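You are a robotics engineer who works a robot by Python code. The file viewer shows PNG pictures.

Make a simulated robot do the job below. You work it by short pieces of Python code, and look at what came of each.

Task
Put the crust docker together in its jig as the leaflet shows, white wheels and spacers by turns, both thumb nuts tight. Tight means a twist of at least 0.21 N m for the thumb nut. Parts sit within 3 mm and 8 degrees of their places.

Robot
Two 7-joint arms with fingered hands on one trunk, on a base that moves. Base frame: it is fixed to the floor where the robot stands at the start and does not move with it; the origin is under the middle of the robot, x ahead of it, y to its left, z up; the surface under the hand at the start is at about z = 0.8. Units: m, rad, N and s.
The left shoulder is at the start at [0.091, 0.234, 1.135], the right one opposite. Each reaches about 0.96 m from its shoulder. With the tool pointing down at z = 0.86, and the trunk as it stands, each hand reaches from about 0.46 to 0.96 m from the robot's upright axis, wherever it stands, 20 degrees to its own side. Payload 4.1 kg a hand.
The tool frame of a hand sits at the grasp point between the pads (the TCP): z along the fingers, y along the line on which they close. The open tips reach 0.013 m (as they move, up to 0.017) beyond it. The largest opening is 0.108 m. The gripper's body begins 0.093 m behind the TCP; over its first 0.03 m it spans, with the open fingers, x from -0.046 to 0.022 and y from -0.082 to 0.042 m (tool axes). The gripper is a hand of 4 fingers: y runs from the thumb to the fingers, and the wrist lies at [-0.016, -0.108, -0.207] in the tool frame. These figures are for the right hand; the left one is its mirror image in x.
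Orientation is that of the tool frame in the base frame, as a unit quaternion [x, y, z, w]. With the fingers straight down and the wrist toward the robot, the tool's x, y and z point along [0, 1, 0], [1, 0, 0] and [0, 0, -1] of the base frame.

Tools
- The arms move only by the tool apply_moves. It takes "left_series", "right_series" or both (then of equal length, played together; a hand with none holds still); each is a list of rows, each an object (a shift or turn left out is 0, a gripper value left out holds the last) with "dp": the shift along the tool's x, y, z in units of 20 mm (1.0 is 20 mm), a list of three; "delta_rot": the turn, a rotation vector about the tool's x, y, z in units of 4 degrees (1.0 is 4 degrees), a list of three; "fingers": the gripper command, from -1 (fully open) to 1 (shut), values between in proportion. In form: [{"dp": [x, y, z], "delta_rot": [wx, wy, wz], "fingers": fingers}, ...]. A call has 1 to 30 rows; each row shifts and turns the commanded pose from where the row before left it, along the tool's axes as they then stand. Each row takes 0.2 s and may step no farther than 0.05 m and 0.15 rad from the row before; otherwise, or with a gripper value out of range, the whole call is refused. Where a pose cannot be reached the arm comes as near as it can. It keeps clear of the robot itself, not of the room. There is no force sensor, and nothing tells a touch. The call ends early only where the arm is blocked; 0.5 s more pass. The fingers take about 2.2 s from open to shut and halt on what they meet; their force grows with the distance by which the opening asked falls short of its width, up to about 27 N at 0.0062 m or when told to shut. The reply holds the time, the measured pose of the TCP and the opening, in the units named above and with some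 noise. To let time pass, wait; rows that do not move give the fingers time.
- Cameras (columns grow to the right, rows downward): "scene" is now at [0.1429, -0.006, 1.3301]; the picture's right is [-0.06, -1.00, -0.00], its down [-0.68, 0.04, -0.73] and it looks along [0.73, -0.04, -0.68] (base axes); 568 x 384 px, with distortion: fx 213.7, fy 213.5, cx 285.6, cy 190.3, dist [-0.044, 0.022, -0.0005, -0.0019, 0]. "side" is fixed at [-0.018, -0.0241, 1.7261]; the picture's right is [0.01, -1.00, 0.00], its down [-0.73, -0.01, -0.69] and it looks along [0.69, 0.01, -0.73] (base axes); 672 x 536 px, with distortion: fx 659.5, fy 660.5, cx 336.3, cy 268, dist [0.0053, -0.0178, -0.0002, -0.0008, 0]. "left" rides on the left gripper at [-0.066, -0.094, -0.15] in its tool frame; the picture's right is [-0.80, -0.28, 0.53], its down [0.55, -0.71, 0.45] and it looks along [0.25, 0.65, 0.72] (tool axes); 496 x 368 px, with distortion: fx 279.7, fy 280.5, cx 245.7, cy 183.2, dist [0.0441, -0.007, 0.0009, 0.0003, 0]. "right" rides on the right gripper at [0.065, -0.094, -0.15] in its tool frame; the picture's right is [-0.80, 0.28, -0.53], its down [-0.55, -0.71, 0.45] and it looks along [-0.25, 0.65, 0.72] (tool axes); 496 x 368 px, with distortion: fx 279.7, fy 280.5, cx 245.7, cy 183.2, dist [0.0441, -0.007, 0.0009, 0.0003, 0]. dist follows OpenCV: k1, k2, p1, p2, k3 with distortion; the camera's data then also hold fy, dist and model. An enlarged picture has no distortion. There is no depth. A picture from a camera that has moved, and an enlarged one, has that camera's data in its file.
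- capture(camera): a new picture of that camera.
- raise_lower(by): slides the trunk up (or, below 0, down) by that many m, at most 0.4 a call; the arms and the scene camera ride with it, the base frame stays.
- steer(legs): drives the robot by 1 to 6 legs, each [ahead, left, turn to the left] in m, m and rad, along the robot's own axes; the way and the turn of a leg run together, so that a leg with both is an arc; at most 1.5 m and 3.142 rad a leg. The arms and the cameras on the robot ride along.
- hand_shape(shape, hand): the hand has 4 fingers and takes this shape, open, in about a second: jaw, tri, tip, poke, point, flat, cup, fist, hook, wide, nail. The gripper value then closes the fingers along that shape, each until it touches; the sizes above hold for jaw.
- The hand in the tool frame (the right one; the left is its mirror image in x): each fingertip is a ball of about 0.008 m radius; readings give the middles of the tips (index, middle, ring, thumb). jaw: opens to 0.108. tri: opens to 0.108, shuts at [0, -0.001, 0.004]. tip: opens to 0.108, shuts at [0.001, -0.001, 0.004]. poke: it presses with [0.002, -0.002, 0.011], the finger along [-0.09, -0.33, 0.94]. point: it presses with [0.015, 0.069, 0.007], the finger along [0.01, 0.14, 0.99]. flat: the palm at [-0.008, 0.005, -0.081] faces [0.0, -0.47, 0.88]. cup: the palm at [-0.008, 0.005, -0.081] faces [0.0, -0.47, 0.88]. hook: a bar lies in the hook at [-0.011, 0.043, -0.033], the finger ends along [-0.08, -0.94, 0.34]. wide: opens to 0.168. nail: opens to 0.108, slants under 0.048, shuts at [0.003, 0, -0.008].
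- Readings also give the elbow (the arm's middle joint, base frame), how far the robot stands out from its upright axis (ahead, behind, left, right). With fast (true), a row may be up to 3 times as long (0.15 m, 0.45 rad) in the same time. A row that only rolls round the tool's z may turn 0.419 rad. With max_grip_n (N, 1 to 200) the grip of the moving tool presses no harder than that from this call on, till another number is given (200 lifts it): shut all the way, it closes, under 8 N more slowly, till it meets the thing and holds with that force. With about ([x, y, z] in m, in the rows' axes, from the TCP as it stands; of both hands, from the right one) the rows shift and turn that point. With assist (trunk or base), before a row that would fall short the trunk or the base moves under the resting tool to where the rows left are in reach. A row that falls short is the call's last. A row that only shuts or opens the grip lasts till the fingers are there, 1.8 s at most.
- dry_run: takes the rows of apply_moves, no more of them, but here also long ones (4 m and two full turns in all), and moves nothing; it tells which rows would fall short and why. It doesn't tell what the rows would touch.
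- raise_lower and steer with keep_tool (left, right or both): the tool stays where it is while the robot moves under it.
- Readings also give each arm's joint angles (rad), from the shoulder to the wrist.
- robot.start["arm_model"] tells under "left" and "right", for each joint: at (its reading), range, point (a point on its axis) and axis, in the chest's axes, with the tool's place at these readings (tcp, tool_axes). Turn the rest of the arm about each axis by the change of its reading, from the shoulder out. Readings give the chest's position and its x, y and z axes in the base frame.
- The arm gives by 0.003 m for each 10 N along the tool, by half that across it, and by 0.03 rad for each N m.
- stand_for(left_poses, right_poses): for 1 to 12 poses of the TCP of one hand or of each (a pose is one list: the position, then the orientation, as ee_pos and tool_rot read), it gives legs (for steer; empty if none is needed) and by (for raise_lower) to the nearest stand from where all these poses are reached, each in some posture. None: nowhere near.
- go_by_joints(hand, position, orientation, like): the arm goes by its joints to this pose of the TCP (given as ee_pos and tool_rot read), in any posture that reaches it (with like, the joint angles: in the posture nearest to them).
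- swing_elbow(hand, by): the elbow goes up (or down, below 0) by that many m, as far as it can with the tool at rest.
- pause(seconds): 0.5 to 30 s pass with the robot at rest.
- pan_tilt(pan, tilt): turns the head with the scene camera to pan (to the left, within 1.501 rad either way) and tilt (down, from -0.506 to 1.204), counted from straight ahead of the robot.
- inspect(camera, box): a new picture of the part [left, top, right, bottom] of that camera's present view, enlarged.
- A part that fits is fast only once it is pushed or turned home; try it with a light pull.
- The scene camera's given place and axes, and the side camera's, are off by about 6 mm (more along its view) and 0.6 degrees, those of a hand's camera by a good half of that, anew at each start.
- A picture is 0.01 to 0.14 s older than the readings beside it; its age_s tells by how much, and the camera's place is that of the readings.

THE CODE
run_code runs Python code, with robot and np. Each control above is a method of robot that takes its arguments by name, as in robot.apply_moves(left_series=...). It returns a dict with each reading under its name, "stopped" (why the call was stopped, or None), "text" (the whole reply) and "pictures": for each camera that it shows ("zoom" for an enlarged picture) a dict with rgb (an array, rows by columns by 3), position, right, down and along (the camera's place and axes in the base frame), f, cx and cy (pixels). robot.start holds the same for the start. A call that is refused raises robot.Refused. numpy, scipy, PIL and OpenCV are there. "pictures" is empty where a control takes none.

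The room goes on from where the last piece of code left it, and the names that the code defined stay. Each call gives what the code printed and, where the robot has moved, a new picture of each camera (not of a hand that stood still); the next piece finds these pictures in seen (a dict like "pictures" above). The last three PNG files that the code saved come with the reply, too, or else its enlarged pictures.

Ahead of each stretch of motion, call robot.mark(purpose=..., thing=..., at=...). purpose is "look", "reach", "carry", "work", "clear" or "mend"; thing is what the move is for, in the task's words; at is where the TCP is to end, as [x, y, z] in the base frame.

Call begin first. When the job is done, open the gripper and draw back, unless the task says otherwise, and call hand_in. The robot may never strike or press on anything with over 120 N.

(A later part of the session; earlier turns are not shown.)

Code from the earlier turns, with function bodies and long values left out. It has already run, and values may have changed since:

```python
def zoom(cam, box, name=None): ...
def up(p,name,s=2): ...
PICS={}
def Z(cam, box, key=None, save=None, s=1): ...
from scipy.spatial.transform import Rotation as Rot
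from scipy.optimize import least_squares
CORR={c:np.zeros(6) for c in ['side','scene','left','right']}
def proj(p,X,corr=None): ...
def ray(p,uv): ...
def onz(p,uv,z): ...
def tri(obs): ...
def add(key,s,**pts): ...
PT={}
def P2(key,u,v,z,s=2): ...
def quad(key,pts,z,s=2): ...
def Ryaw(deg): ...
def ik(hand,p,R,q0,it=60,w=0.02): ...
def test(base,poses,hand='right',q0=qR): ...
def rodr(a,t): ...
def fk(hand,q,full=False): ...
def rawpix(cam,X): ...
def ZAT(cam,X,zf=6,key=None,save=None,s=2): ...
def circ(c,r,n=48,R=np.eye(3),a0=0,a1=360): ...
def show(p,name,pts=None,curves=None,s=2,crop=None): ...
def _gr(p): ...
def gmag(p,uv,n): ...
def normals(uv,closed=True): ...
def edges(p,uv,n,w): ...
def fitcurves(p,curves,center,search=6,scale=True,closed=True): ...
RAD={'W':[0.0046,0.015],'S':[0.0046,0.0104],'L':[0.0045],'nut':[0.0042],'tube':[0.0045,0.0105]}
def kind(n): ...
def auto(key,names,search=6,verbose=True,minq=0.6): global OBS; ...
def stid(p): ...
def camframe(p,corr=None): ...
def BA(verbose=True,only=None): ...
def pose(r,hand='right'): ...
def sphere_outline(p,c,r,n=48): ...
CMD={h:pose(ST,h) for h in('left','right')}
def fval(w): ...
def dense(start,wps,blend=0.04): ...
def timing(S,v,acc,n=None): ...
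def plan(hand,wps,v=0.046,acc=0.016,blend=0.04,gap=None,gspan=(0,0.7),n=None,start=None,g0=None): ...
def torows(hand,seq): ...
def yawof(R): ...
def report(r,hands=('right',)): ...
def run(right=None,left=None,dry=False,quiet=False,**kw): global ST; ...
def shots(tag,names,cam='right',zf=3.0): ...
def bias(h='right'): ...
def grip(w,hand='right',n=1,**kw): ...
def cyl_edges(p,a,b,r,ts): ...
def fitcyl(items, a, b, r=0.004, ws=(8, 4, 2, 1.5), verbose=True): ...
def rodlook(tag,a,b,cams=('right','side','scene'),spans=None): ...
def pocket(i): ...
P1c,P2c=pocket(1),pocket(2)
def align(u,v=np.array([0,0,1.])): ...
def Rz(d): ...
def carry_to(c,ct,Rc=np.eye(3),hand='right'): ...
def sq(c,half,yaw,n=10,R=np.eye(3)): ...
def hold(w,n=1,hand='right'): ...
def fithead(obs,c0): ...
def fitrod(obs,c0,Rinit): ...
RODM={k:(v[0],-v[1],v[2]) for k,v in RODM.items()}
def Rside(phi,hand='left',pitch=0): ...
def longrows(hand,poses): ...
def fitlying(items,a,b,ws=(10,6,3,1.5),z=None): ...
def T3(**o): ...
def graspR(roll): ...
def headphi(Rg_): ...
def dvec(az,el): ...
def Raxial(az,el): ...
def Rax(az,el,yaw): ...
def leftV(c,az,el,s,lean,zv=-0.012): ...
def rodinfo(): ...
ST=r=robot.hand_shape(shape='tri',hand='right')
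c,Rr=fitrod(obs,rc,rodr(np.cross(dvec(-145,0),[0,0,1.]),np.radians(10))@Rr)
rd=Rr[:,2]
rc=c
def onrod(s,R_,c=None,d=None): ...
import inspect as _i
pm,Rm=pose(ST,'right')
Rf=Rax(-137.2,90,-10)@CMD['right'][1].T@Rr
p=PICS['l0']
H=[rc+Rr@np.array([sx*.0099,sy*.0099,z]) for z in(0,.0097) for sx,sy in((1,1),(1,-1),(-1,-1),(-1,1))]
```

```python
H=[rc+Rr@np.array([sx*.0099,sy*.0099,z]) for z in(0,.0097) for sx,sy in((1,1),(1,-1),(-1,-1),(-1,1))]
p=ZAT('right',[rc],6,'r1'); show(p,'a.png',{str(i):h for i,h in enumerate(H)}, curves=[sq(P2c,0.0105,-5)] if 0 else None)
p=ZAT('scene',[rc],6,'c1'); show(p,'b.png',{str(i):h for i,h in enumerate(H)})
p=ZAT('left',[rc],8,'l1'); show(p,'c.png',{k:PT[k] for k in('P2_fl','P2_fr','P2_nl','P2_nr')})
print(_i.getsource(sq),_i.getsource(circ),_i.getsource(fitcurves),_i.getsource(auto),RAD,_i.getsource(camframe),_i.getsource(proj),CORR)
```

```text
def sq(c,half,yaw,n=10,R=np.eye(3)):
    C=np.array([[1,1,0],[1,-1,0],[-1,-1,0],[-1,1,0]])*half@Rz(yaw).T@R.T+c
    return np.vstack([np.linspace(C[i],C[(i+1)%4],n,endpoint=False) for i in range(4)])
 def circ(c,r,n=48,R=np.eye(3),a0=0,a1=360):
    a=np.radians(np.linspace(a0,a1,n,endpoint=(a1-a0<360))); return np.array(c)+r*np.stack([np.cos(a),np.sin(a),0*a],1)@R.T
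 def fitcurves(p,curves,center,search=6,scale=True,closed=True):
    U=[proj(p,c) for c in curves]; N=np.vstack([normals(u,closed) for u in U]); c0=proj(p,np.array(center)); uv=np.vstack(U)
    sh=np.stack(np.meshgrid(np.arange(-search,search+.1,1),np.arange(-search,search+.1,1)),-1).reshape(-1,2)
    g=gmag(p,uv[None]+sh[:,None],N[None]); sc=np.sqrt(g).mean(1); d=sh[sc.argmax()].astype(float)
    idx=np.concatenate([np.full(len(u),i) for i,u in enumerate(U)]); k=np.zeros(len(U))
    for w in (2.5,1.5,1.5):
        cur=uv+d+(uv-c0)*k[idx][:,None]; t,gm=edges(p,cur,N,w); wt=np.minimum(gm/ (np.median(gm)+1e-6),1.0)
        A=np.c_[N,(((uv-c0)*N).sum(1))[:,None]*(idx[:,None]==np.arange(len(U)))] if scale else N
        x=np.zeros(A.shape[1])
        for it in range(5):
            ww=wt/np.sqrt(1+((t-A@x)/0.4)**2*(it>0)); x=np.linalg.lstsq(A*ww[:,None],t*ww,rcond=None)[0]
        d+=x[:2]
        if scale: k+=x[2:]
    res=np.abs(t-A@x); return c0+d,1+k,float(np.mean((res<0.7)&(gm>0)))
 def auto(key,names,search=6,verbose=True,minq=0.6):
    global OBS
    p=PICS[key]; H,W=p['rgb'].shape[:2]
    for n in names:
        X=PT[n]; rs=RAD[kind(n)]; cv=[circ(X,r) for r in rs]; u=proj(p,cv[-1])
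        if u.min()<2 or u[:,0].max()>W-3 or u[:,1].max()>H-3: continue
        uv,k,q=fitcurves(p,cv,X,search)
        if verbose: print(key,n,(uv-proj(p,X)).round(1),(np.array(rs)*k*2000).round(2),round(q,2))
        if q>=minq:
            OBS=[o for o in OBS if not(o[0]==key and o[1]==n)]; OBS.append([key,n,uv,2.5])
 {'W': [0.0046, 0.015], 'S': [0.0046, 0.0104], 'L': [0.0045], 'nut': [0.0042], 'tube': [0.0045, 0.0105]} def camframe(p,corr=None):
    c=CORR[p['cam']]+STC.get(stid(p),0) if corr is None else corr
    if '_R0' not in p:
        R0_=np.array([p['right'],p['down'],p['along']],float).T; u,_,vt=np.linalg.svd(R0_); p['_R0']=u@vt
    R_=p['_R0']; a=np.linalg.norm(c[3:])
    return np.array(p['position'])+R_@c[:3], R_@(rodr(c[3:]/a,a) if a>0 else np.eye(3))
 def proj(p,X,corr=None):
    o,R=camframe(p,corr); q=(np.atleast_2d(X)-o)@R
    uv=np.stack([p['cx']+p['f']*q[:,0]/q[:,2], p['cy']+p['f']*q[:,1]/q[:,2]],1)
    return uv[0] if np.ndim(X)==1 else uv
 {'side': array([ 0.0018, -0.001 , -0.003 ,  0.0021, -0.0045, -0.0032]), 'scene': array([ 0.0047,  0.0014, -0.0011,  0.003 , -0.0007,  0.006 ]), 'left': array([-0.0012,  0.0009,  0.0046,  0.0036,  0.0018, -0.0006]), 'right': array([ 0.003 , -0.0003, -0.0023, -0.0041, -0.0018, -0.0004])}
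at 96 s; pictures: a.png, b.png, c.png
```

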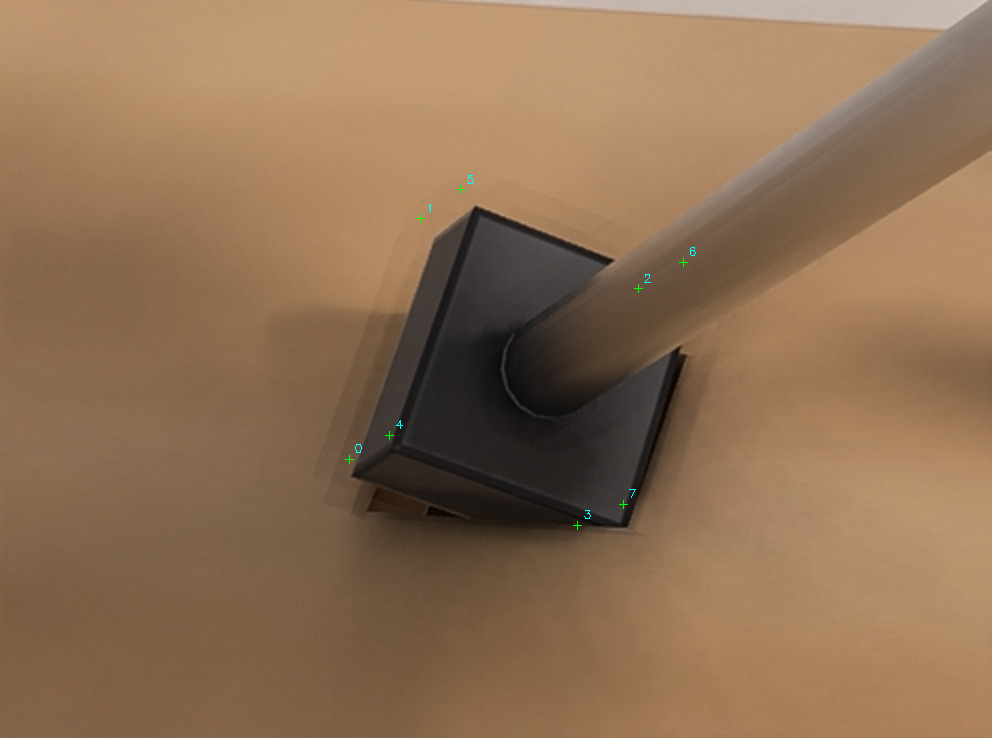

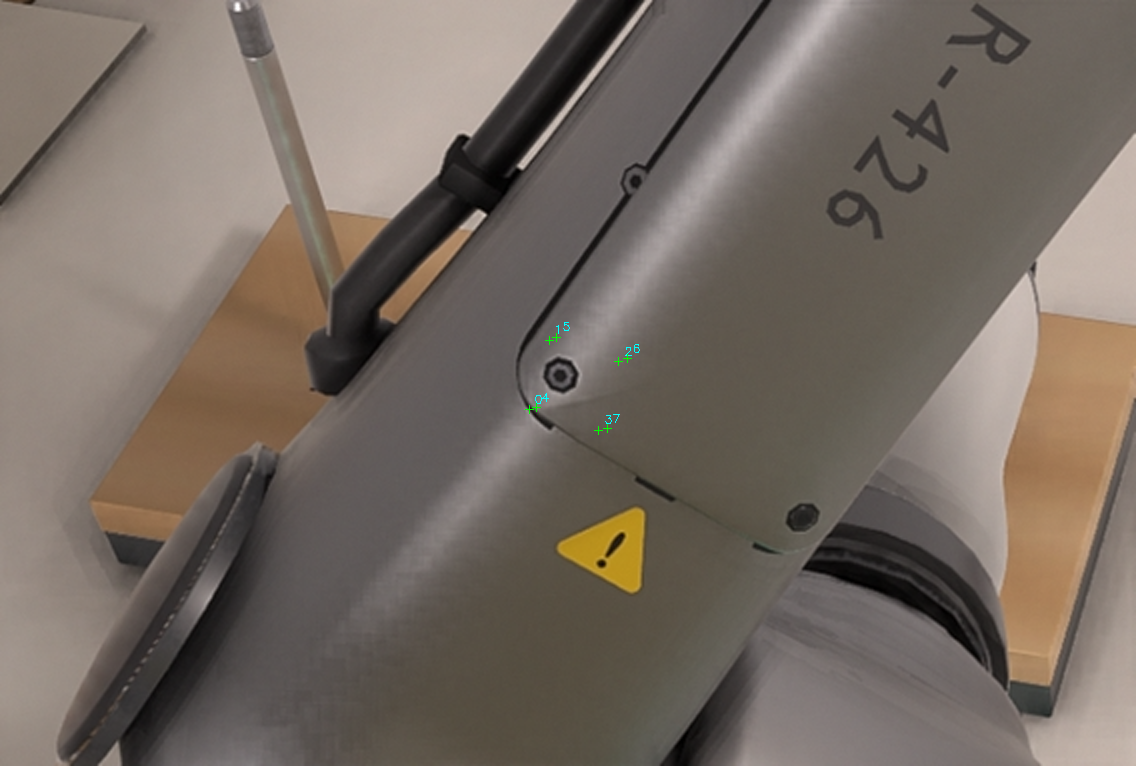

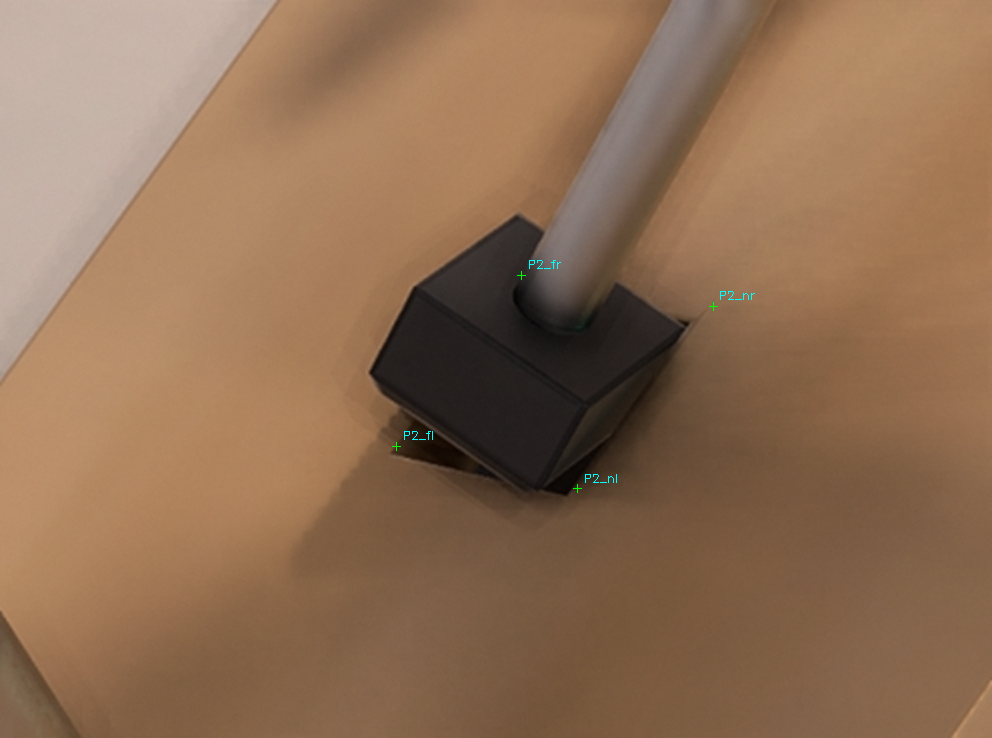

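```python
u,_,vt=np.linalg.svd(Rr); Rr=u@vt
rc,Rr=fitrod({'r1':dict(T1=(476,207),B1=(434,241),T4=(396,447),B4=(352,475),T3=(628,527)),'l1':dict(T1=(415,287),B1=(370,374),B4=(538,491),T4=(586,404),T3=(686,330),T2=(519,214))},rc,Rr); rd=Rr[:,2]; rodinfo()
print('rc tool',Rm.T@(rc-pm),'rd tool',Rm.T@rd, 'rc-P2c',rc-P2c)
rct=Rm.T@(rc-pm)
Rf=Rax(-137.2,90,-10)@CMD['right'][1].T@Rr
print(np.degrees(np.arctan2(Rf[1,0],Rf[0,0])), Rf[:,2])
```

```text
res [-0.  1.  0.  0. -1.  0.  1.  0. -2.  2. -1. -0.  0. -2.  0. -2. -0. -0. -1. -1. -2.  0.]
[0.6785 0.2856 0.8269] az -135.8 el 45.6 {'B1': array([0.6859, 0.2924, 0.8367]), 'B2': array([0.6881, 0.2754, 0.8266]), 'B3': array([0.6711, 0.2789, 0.8171]), 'B4': array([0.6689, 0.2958, 0.8271]), 'tip': array([0.6098, 0.2189, 0.9245]), 'thr': array([0.6175, 0.2264, 0.9136])}
rc tool [-0.0012  0.0026  0.124 ] rd tool [ 0.0093  0.0291 -0.9995] rc-P2c [0.0033 0.0026 0.0009]
87.4935173488019 [0.0353 0.0101 0.9993]
at 96 s; pictures: none, as the robot has not moved
```

```python
b0=bias(); b1=np.array([-0.0023,0.0013,0.001]); e0=rc-P2c
def arcpose(el):
    f=(el-43.7)/(90-43.7)
    R=Rax(-137.2,el,-10-3.5*min(1,f*1.6))
    c=P2c+np.array([np.interp(el,[43.7,70,90],[e0[0],0.0002,0]),np.interp(el,[43.7,70,90],[e0[1],0.0002,0]),np.interp(el,[43.7,70,82,90],[e0[2],0.0005,-0.0008,-0.002])])
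    t=rct*(1-f)+np.array([0,0.0035,0.124])*f
    return c-R@t-(b0*(1-f)+b1*f),R
print(arcpose(43.7)[0]-CMD['right'][0], arcpose(90))
els=43.7+(72-43.7)*(0.5-0.5*np.cos(np.linspace(0,np.pi,10)[1:]))
seq=[(*arcpose(e),0.0) for e in els]
robot.mark(purpose='mend',thing='second rod: stand it up in its pocket',at=[float(a) for a in arcpose(90)[0]])
r=run(right=seq); print(r['right_fingertips'])
p=ZAT('right',[P2c],6,'r1'); show(p,'a.png')
p=ZAT('left',[P2c+[0,0,0.05]],2.5,'l0'); show(p,'b.png')
p=ZAT('left',[P2c],8,'l1'); show(p,'c.png',{k:PT[k] for k in('P2_fl','P2_fr','P2_nl','P2_nr')})
```

```text
[-0.0004 -0.0005 -0.0007] (array([0.6741, 0.2826, 0.947 ]), array([[ 0.2334,  0.9724,  0.    ],
       [ 0.9724, -0.2334,  0.    ],
       [ 0.    ,  0.    , -1.    ]]))
right t 98.5 pos [0.6436 0.2582 0.945 ] err mm [-3.5  0.7  1.7] rot err [-0.02  0.11  0.19] yaw -14.5 gap 0.0003 q [2.093, 0.311, -1.792, 1.658, -1.953, 1.262, -0.78] 
[[0.0093, 0.0064, 0.0046], [-0.0094, 0.0051, 0.0043], [-0.027, -0.0061, -0.0665], [0.001, -0.0083, 0.0032]]
at 99 s; pictures: scene, right, side, a.png, b.png, c.png
```

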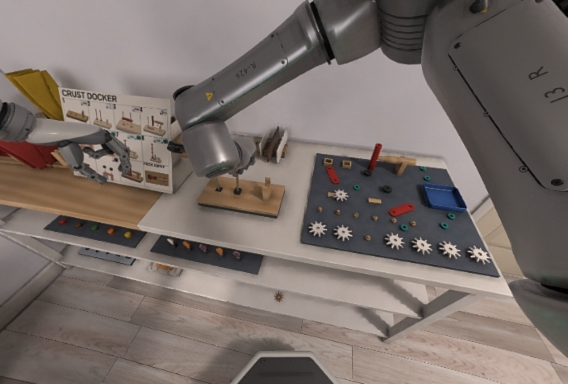

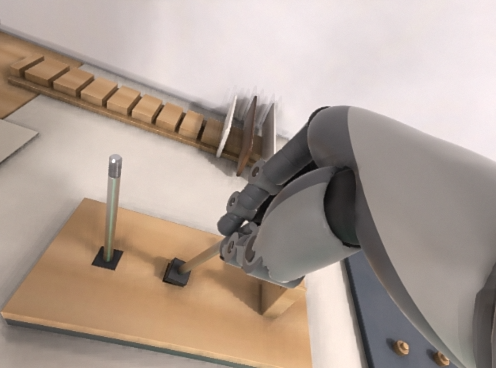

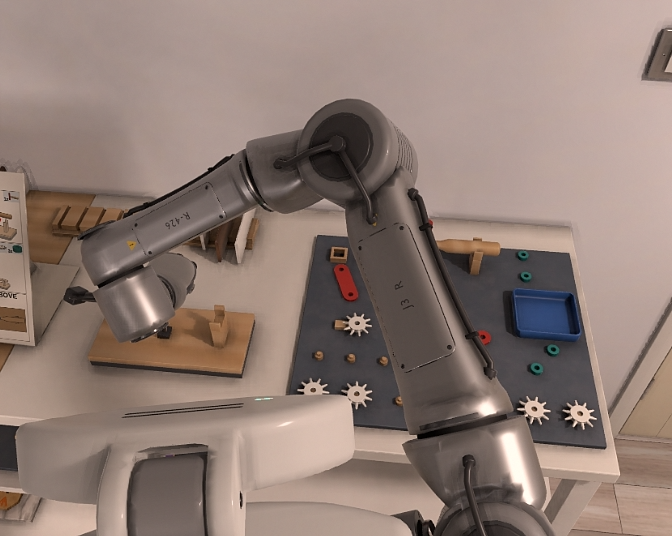

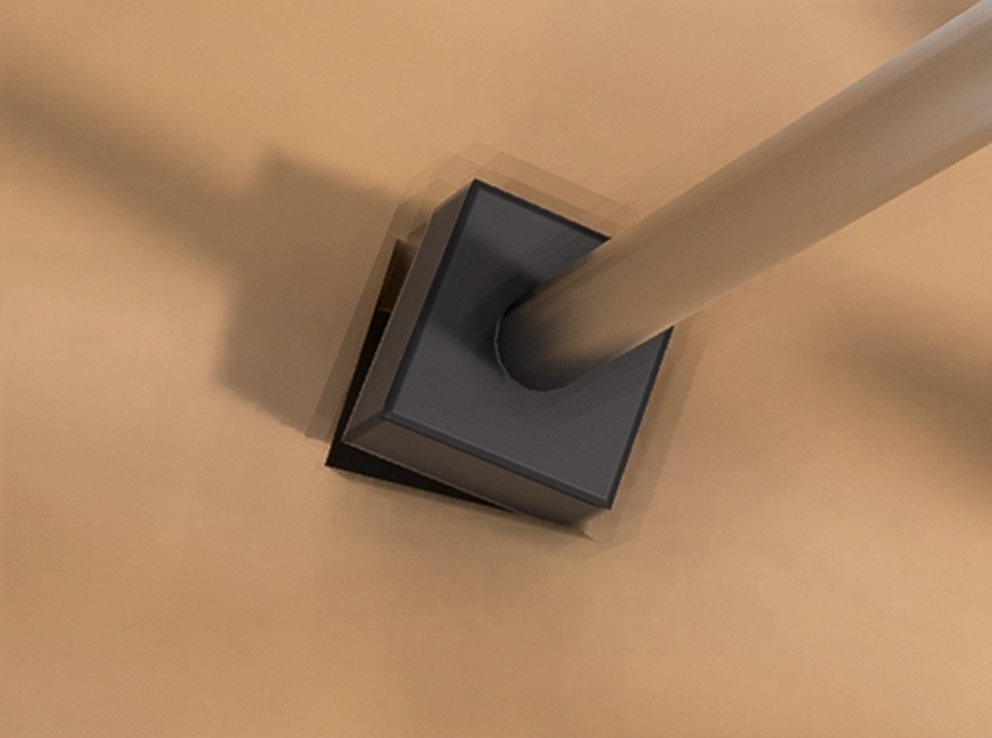

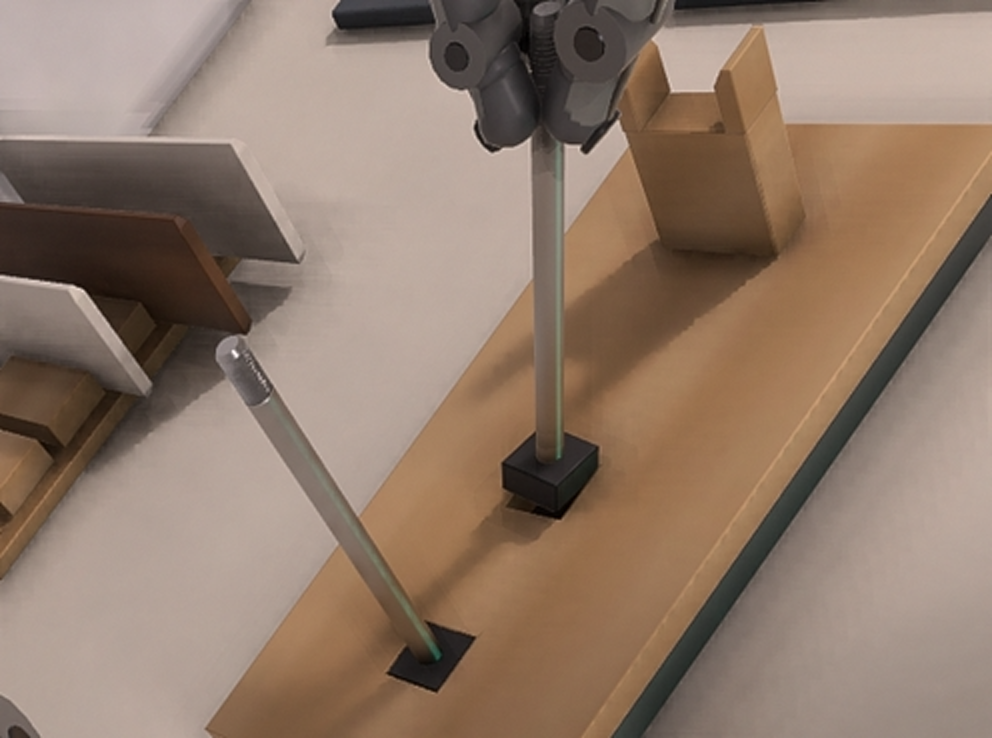

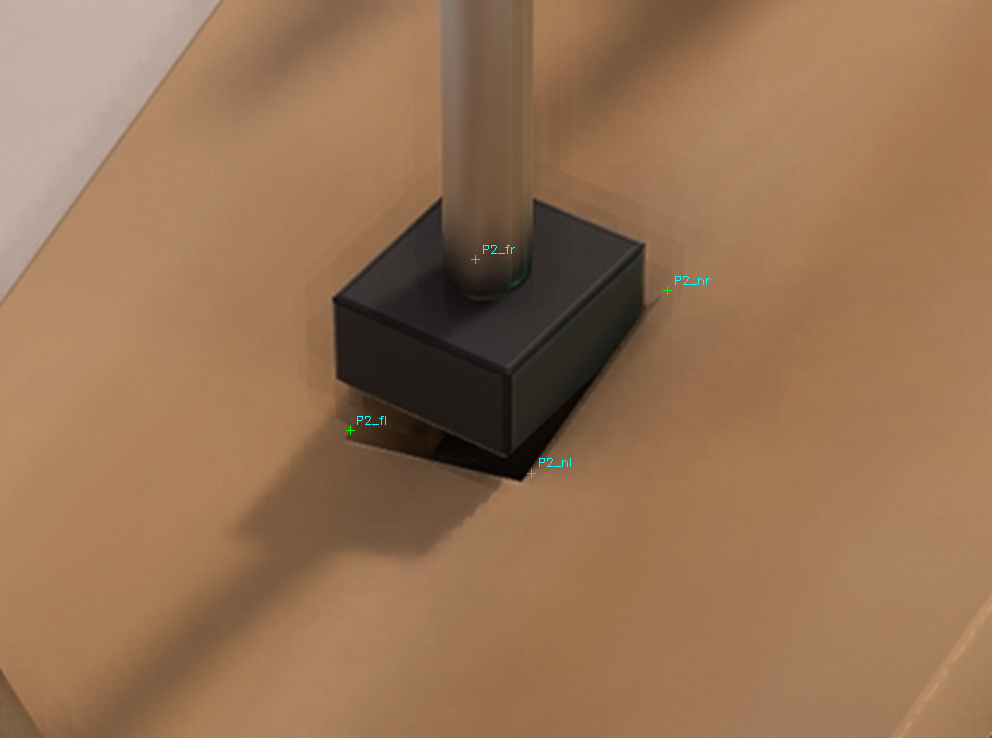

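```python
pm,Rm=pose(ST,'right')
rc,Rr=fitrod({'r1':dict(T1=(475,179),T4=(384,415),B4=(343,440),T3=(610,508)),'l1':dict(T1=(333,297),B1=(337,378),B4=(508,457),T4=(509,372),T3=(645,243))},P2c+[0,0,0.001],rodr(np.cross(dvec(-137,0),[0,0,1.]),np.radians(72-45.6))@Rr); rd=Rr[:,2]; rodinfo()
print('rc tool',Rm.T@(rc-pm),'rd tool',Rm.T@rd, 'rc-P2c',rc-P2c)
Rf=arcpose(90)[1]@CMD['right'][1].T@Rr
print(np.degrees(np.arctan2(Rf[1,0],Rf[0,0])), Rf[:,2])
for k,uv in dict(fl=(346,438),nl=(522,481)).items(): print(k,P2('l1',*uv,0.826),PT['P2_'+k])
for k,uv in dict(fl=(397,240),nl=(326,465),nr=(596,538)).items(): print(k,P2('r1',*uv,0.826),PT['P2_'+k])
```

```text
res [-1. -3.  0. -3.  0. -5. -0. -6.  4.  0.  2. -0.  3. -2.  5.  1.  2.  3.]
[0.6762 0.2831 0.8272] az -137.1 el 70.1 {'B1': array([0.6865, 0.2913, 0.832 ]), 'B2': array([0.6851, 0.2723, 0.8269]), 'B3': array([0.6659, 0.2749, 0.8225]), 'B4': array([0.6674, 0.294 , 0.8276]), 'tip': array([0.642 , 0.2514, 0.9558]), 'thr': array([0.6459, 0.2549, 0.9414])}
rc tool [-0.0001  0.0049  0.1246] rd tool [-0.0286 -0.0212 -0.9994] rc-P2c [0.0011 0.0001 0.0012]
83.73528928506857 [-0.0246 -0.0233  0.9994]
fl [0.6868 0.2938 0.826 ] [0.6869 0.2929 0.826 ]
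nl [0.6661 0.2957 0.826 ] [0.6657 0.2947 0.826 ]
fl [0.6856 0.2929 0.826 ] [0.6869 0.2929 0.826 ]
nl [0.665  0.2946 0.826 ] [0.6657 0.2947 0.826 ]
nr [0.6626 0.2724 0.826 ] [0.6633 0.2729 0.826 ]
at 99 s; pictures: none, as the robot has not moved
```

```python
b1=np.array([-0.0028,0.001,0.0012])
els=72+(90-72)*(0.5-0.5*np.cos(np.linspace(0,np.pi,8)[1:]))
seq=[(*arcpose(e),0.0) for e in els]
r=run(right=seq); print(r['right_fingertips'])
p=ZAT('right',[P2c],6,'r1'); show(p,'a.png')
p=ZAT('left',[P2c+[0,0,0.07]],2.2,'l0'); show(p,'b.png')
p=ZAT('left',[P2c],8,'l1'); show(p,'c.png')
```

```text
right t 100.4 pos [0.6708 0.2838 0.9496] err mm [-3.8  0.9  2.8] rot err [ 0.    0.   -0.06] yaw -13.6 gap 0.0003 q [2.026, 0.218, -1.745, 1.239, -1.649, 1.333, -1.339] 
[[0.0093, 0.0064, 0.0046], [-0.0094, 0.0051, 0.0043], [-0.027, -0.0061, -0.0665], [0.001, -0.0083, 0.0032]]
at 100 s; pictures: scene, right, side, a.png, b.png, c.png
```

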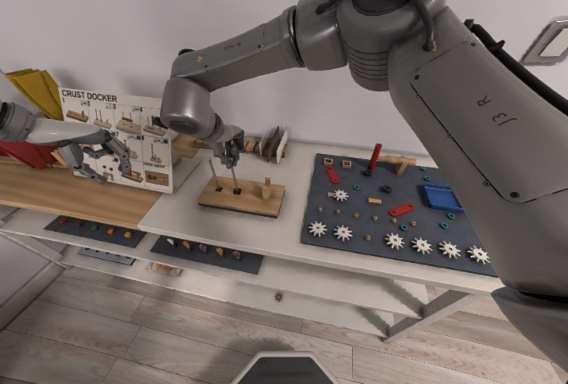

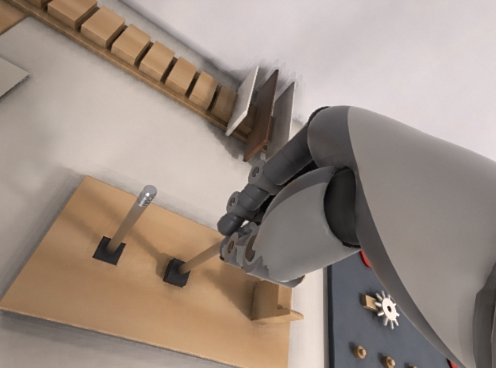

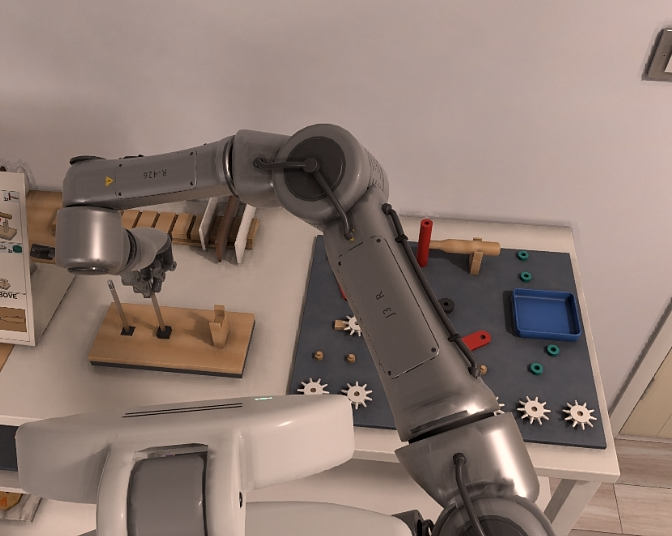

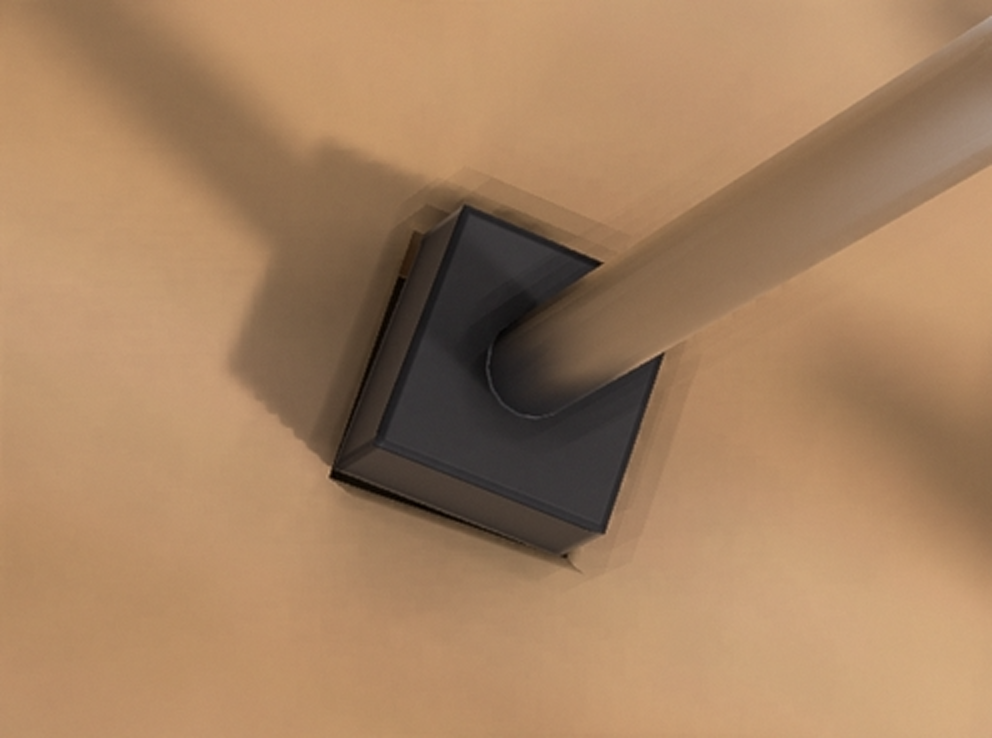

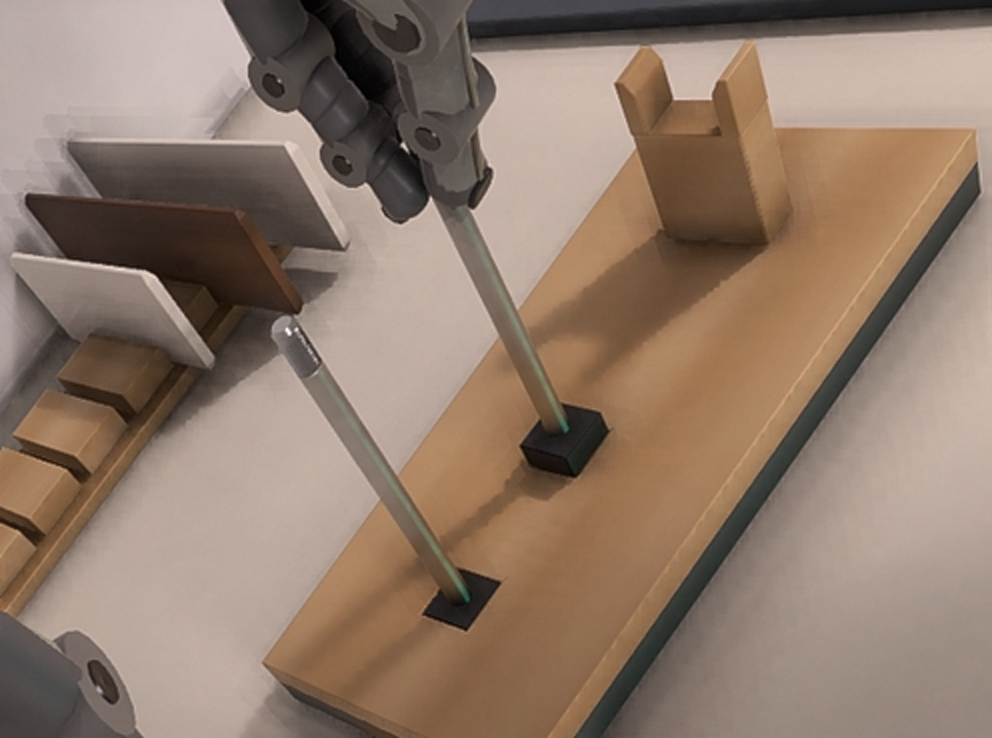

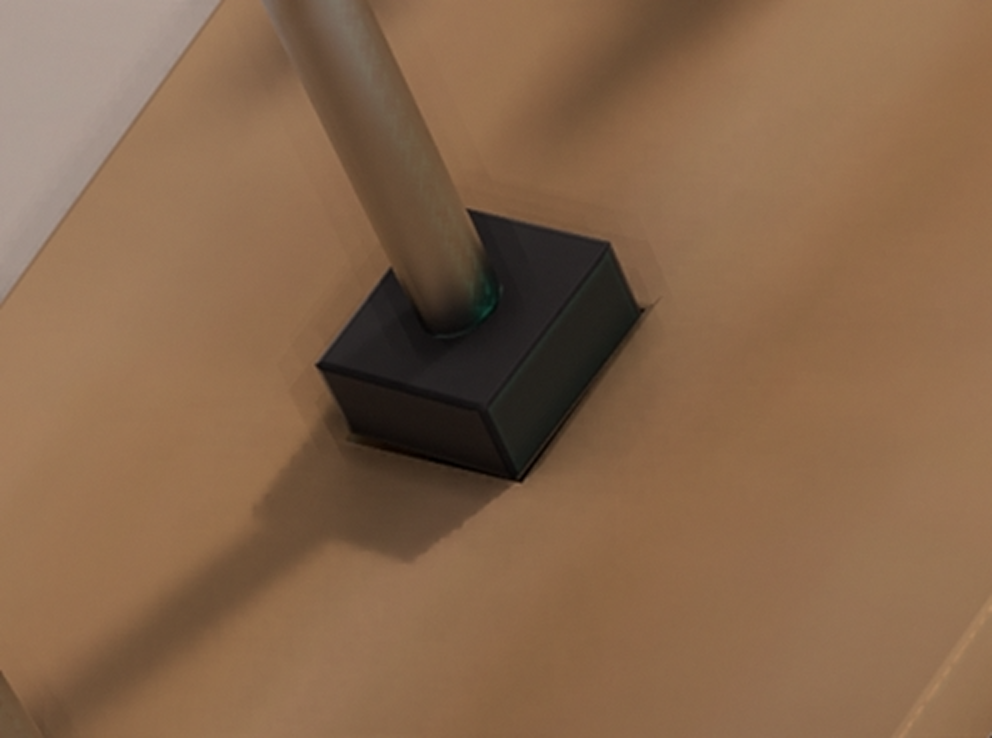

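```python
pm,Rm=pose(ST,'right')
rc,Rr=fitrod({'r1':dict(T1=(464,205),T4=(375,444),B4=(333,470),T3=(605,533),B3=(566,556)),'l1':dict(T1=(317,364),B1=(350,432),B4=(517,477),T4=(487,407),T3=(609,240),B3=(642,311))},P2c,Rz(85)); rd=Rr[:,2]; rodinfo()
print('rc tool',Rm.T@(rc-pm),'rd tool',Rm.T@rd, 'rc-P2c',rc-P2c, np.degrees(np.arctan2(Rr[1,0],Rr[0,0])))
for k,uv in dict(fl=(413,231),nl=(329,478),nr=(582,573)).items(): print(k,P2('r1',*uv,0.826),PT['P2_'+k])
p=ZAT('side',[P2c],14,'s1'); show(p,'a.png',s=1.5)
p=ZAT('left',[PT['P2_nl']],20,'l2'); show(p,'b.png',s=2)
p=ZAT('scene',[P2c],16,'c2'); show(p,'c.png',s=2)
```

```text
res [ -7.  -6.  -1.  -1.  -1.  -7.  -0. -10.  -4. -15.   5.  -0.   2.  -1.   8.  -2.  10.  -1.   7.  -0.   1.  -0.]
[0.675  0.2843 0.8266] az -163.1 el 85.6 {'B1': array([0.6853, 0.2937, 0.8275]), 'B2': array([0.6844, 0.2739, 0.827 ]), 'B3': array([0.6647, 0.2749, 0.8256]), 'B4': array([0.6656, 0.2947, 0.8261]), 'tip': array([0.6649, 0.2813, 0.963 ]), 'thr': array([0.666 , 0.2816, 0.9477])}
rc tool [0.0015 0.0039 0.123 ] rd tool [-0.039  -0.0664 -0.997 ] rc-P2c [-0.0002  0.0012  0.0006] 87.31141200656712
fl [0.6846 0.2927 0.826 ] [0.6869 0.2929 0.826 ]
nl [0.664  0.2945 0.826 ] [0.6657 0.2947 0.826 ]
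nr [0.6614 0.2723 0.826 ] [0.6633 0.2729 0.826 ]
at 100 s; pictures: a.png, b.png, c.png
```

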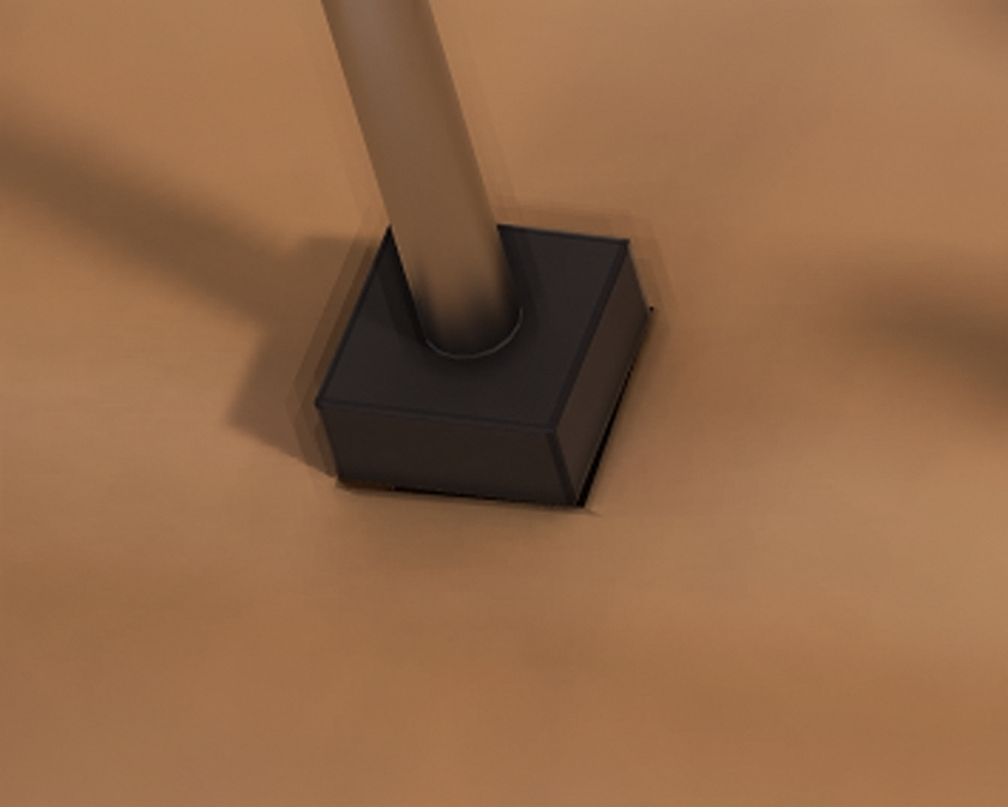

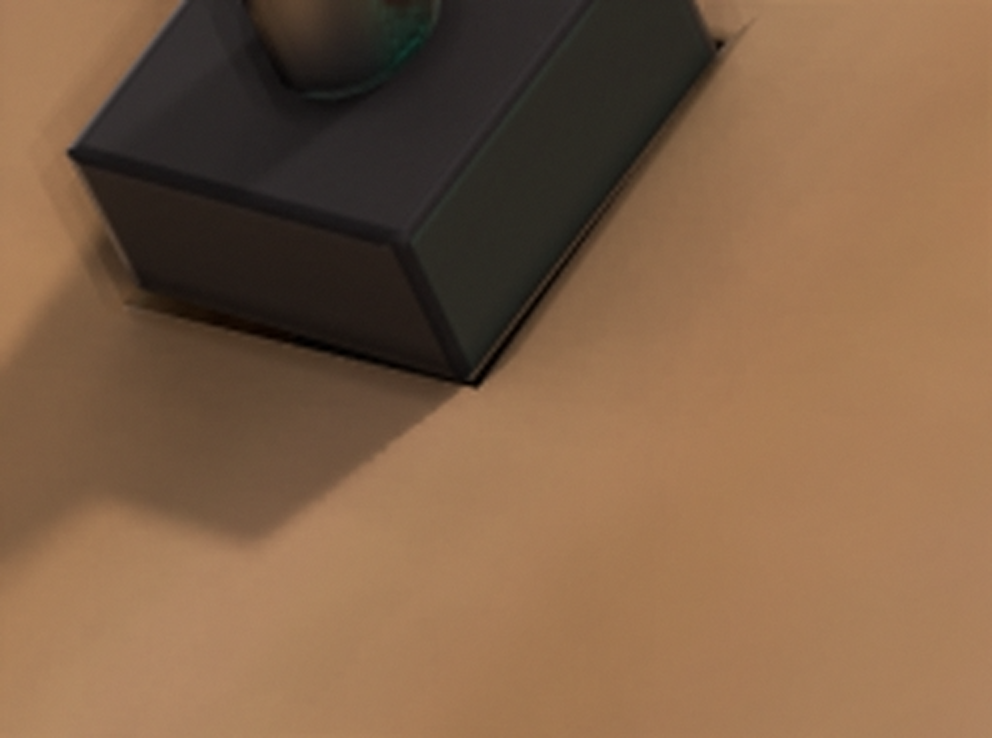

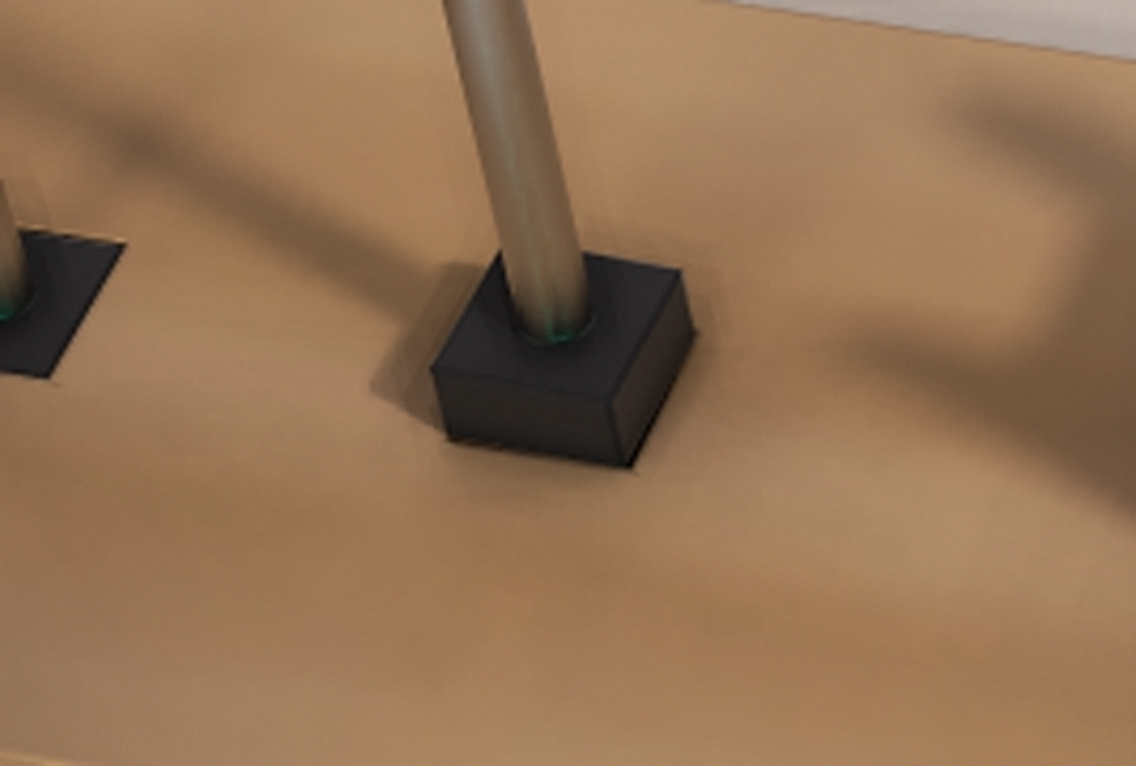

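```python
PK={'nl':(-1,1),'nr':(-1,-1),'fl':(1,1),'fr':(1,-1)}
def relfit(obs,half=0.01075):
    keys=list(obs)
    def f(x):
        R=Rot.from_rotvec(x[3:6]).as_matrix()@Rz(85); r=[]
        for i,k in enumerate(keys):
            s,d=obs[k]
            for n,(u,v) in d.items():
                if n in PK: X=P2c+Rz(-5)@np.array([*(np.array(PK[n])*(half+x[6])),0])
                else: X=x[:3]+R@(np.array(RODM[n])*[1+x[7],1+x[7],1+x[8]])
                r.append(proj(PICS[k],X)+x[9+2*i:11+2*i]-np.array([(u+.5)/s-.5,(v+.5)/s-.5]))
        return np.r_[np.concatenate(r),x[6]*1000,x[7]*20,x[8]*20]
    s=least_squares(f,np.r_[P2c,np.zeros(6+2*len(keys))],x_scale=[1e-3]*3+[1e-2]*3+[1e-3,.01,.01]+[1]*2*len(keys),loss='soft_l1')
    print('d mm',((s.x[:3]-P2c)*1000).round(2),'rot',np.degrees(s.x[3:6]).round(2),'half',half+s.x[6],s.x[7:9],s.x[9:].round(1),'\n',s.fun.round(1))
relfit({'s1':(1.5,dict(T4=(316,403),T3=(553,429),T2=(629,238),B4=(338,480),B3=(580,504),B2=(648,313),nr=(598,513),nl=(333,487))),
 'l2':(2,dict(T1=(69,153),T4=(411,243),B4=(472,377),B1=(144,288),B3=(716,47),fl=(125,303),nl=(478,388),nr=(755,19))),
 'r1':(2,dict(T1=(464,205),T4=(375,444),B4=(333,470),T3=(605,533),B3=(566,556),fl=(413,231),nl=(329,478),nr=(582,573)))})
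a,b=rodlook('k',P2c+[0,0,0.01],P2c+[-0.003,0,0.137],cams=('left','side','scene'),spans=[(0.05,0.7)]*3); print(a,b)
```

```text
d mm [-0.08  0.58  0.16] rot [-0.12  0.03 -1.67] half 0.010977839608721479 [0.0059 0.0144] [ 3.  -0.7 -5.7  5.1  0.5 11.8] 
 [-0.4  0.5  0.1  0.3 -0.5 -0.3  1.2 -1.3 -2.6 -0.2  1.6 -0.6 -0.7  0.   0.6  2.4  1.   0.9 -2.3 -0.8  0.3  0.4 -1.7  0.1  2.1  0.1 -3.1 -2.2  7.3 -0.4 -0.2
  0.8 -0.2  0.7  0.3  0.3  1.2  0.2  0.6 -0.1 -2.5 -0.1  2.2 -3.1 -0.6  3.4 -1.5 -1.1  0.2  0.1  0.3]
axis [0.6762 0.2839 0.836 ] [0.6766 0.2837 0.963 ] tilt deg [ 0.19 -0.07] med res 0.22
[0.6762 0.2839 0.836 ] [0.6766 0.2837 0.963 ]
at 100 s; pictures: a.png, b.png, c.png
```

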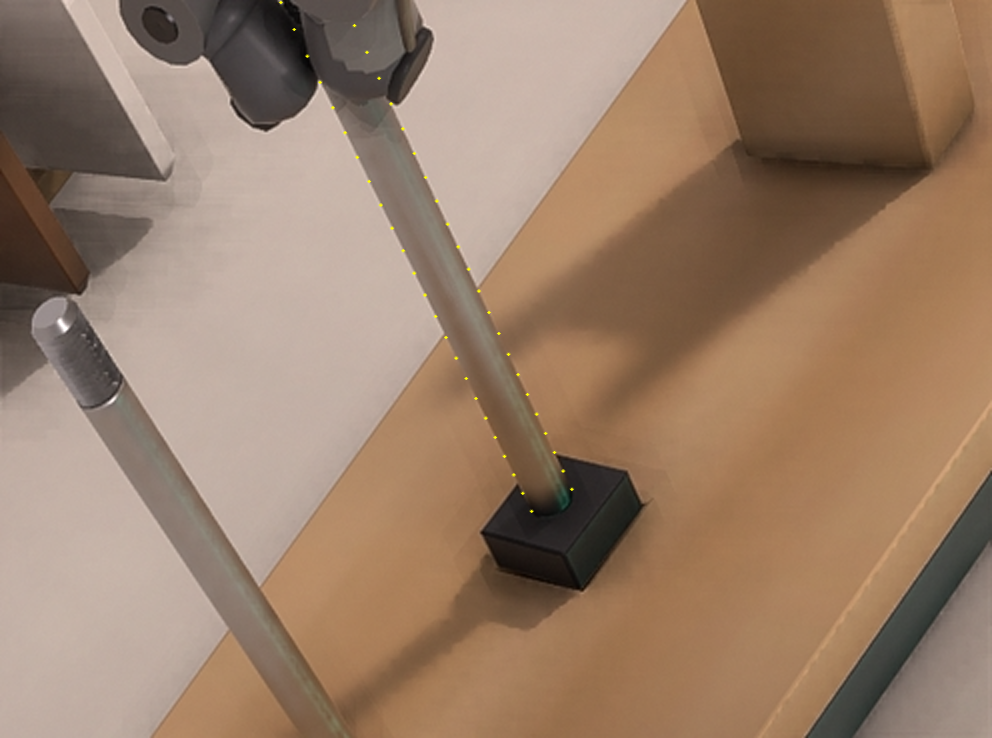

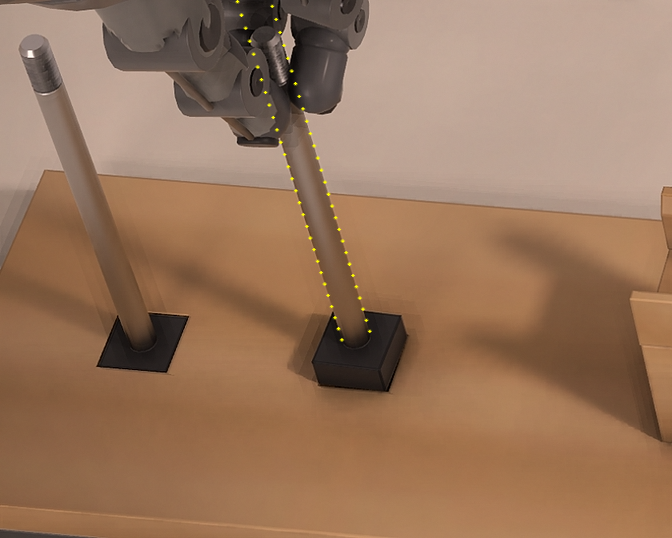

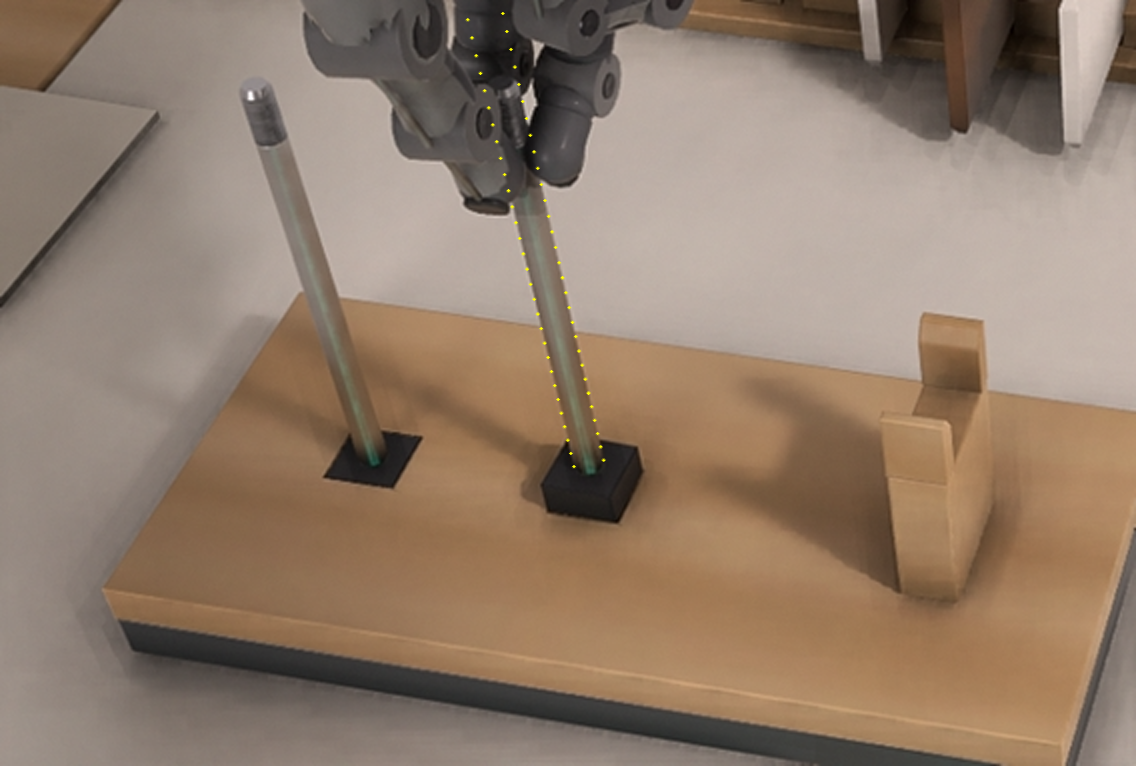

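```python
p0,Rc0=CMD['right']; Rn=Rz(1.5)@Rc0
q1=p0+[0,-0.0009,0.0002]
seq=[(q1,Rn,0.0),(q1,Rn,0.0),(q1+[0,0,-0.0015],Rn,0.0),(q1+[0,0,-0.003],Rn,0.0)]
r=run(right=seq); print(r['right_fingertips'])
p=ZAT('side',[P2c],14,'s1'); show(p,'a.png',s=1.5)
p=ZAT('left',[P2c],8,'l1'); show(p,'b.png')
```

```text
right t 101.5 pos [0.6725 0.285  0.9451] err mm [-2.1  3.   1.1] rot err [ 0.02  0.16 -0.02] yaw -12.0 gap 0.0003 q [2.023, 0.223, -1.745, 1.251, -1.66, 1.318, -1.353] 
[[0.0093, 0.0064, 0.0046], [-0.0094, 0.0051, 0.0043], [-0.0266, -0.0061, -0.0656], [0.001, -0.0083, 0.0032]]
at 102 s; pictures: scene, side, a.png, b.png
```

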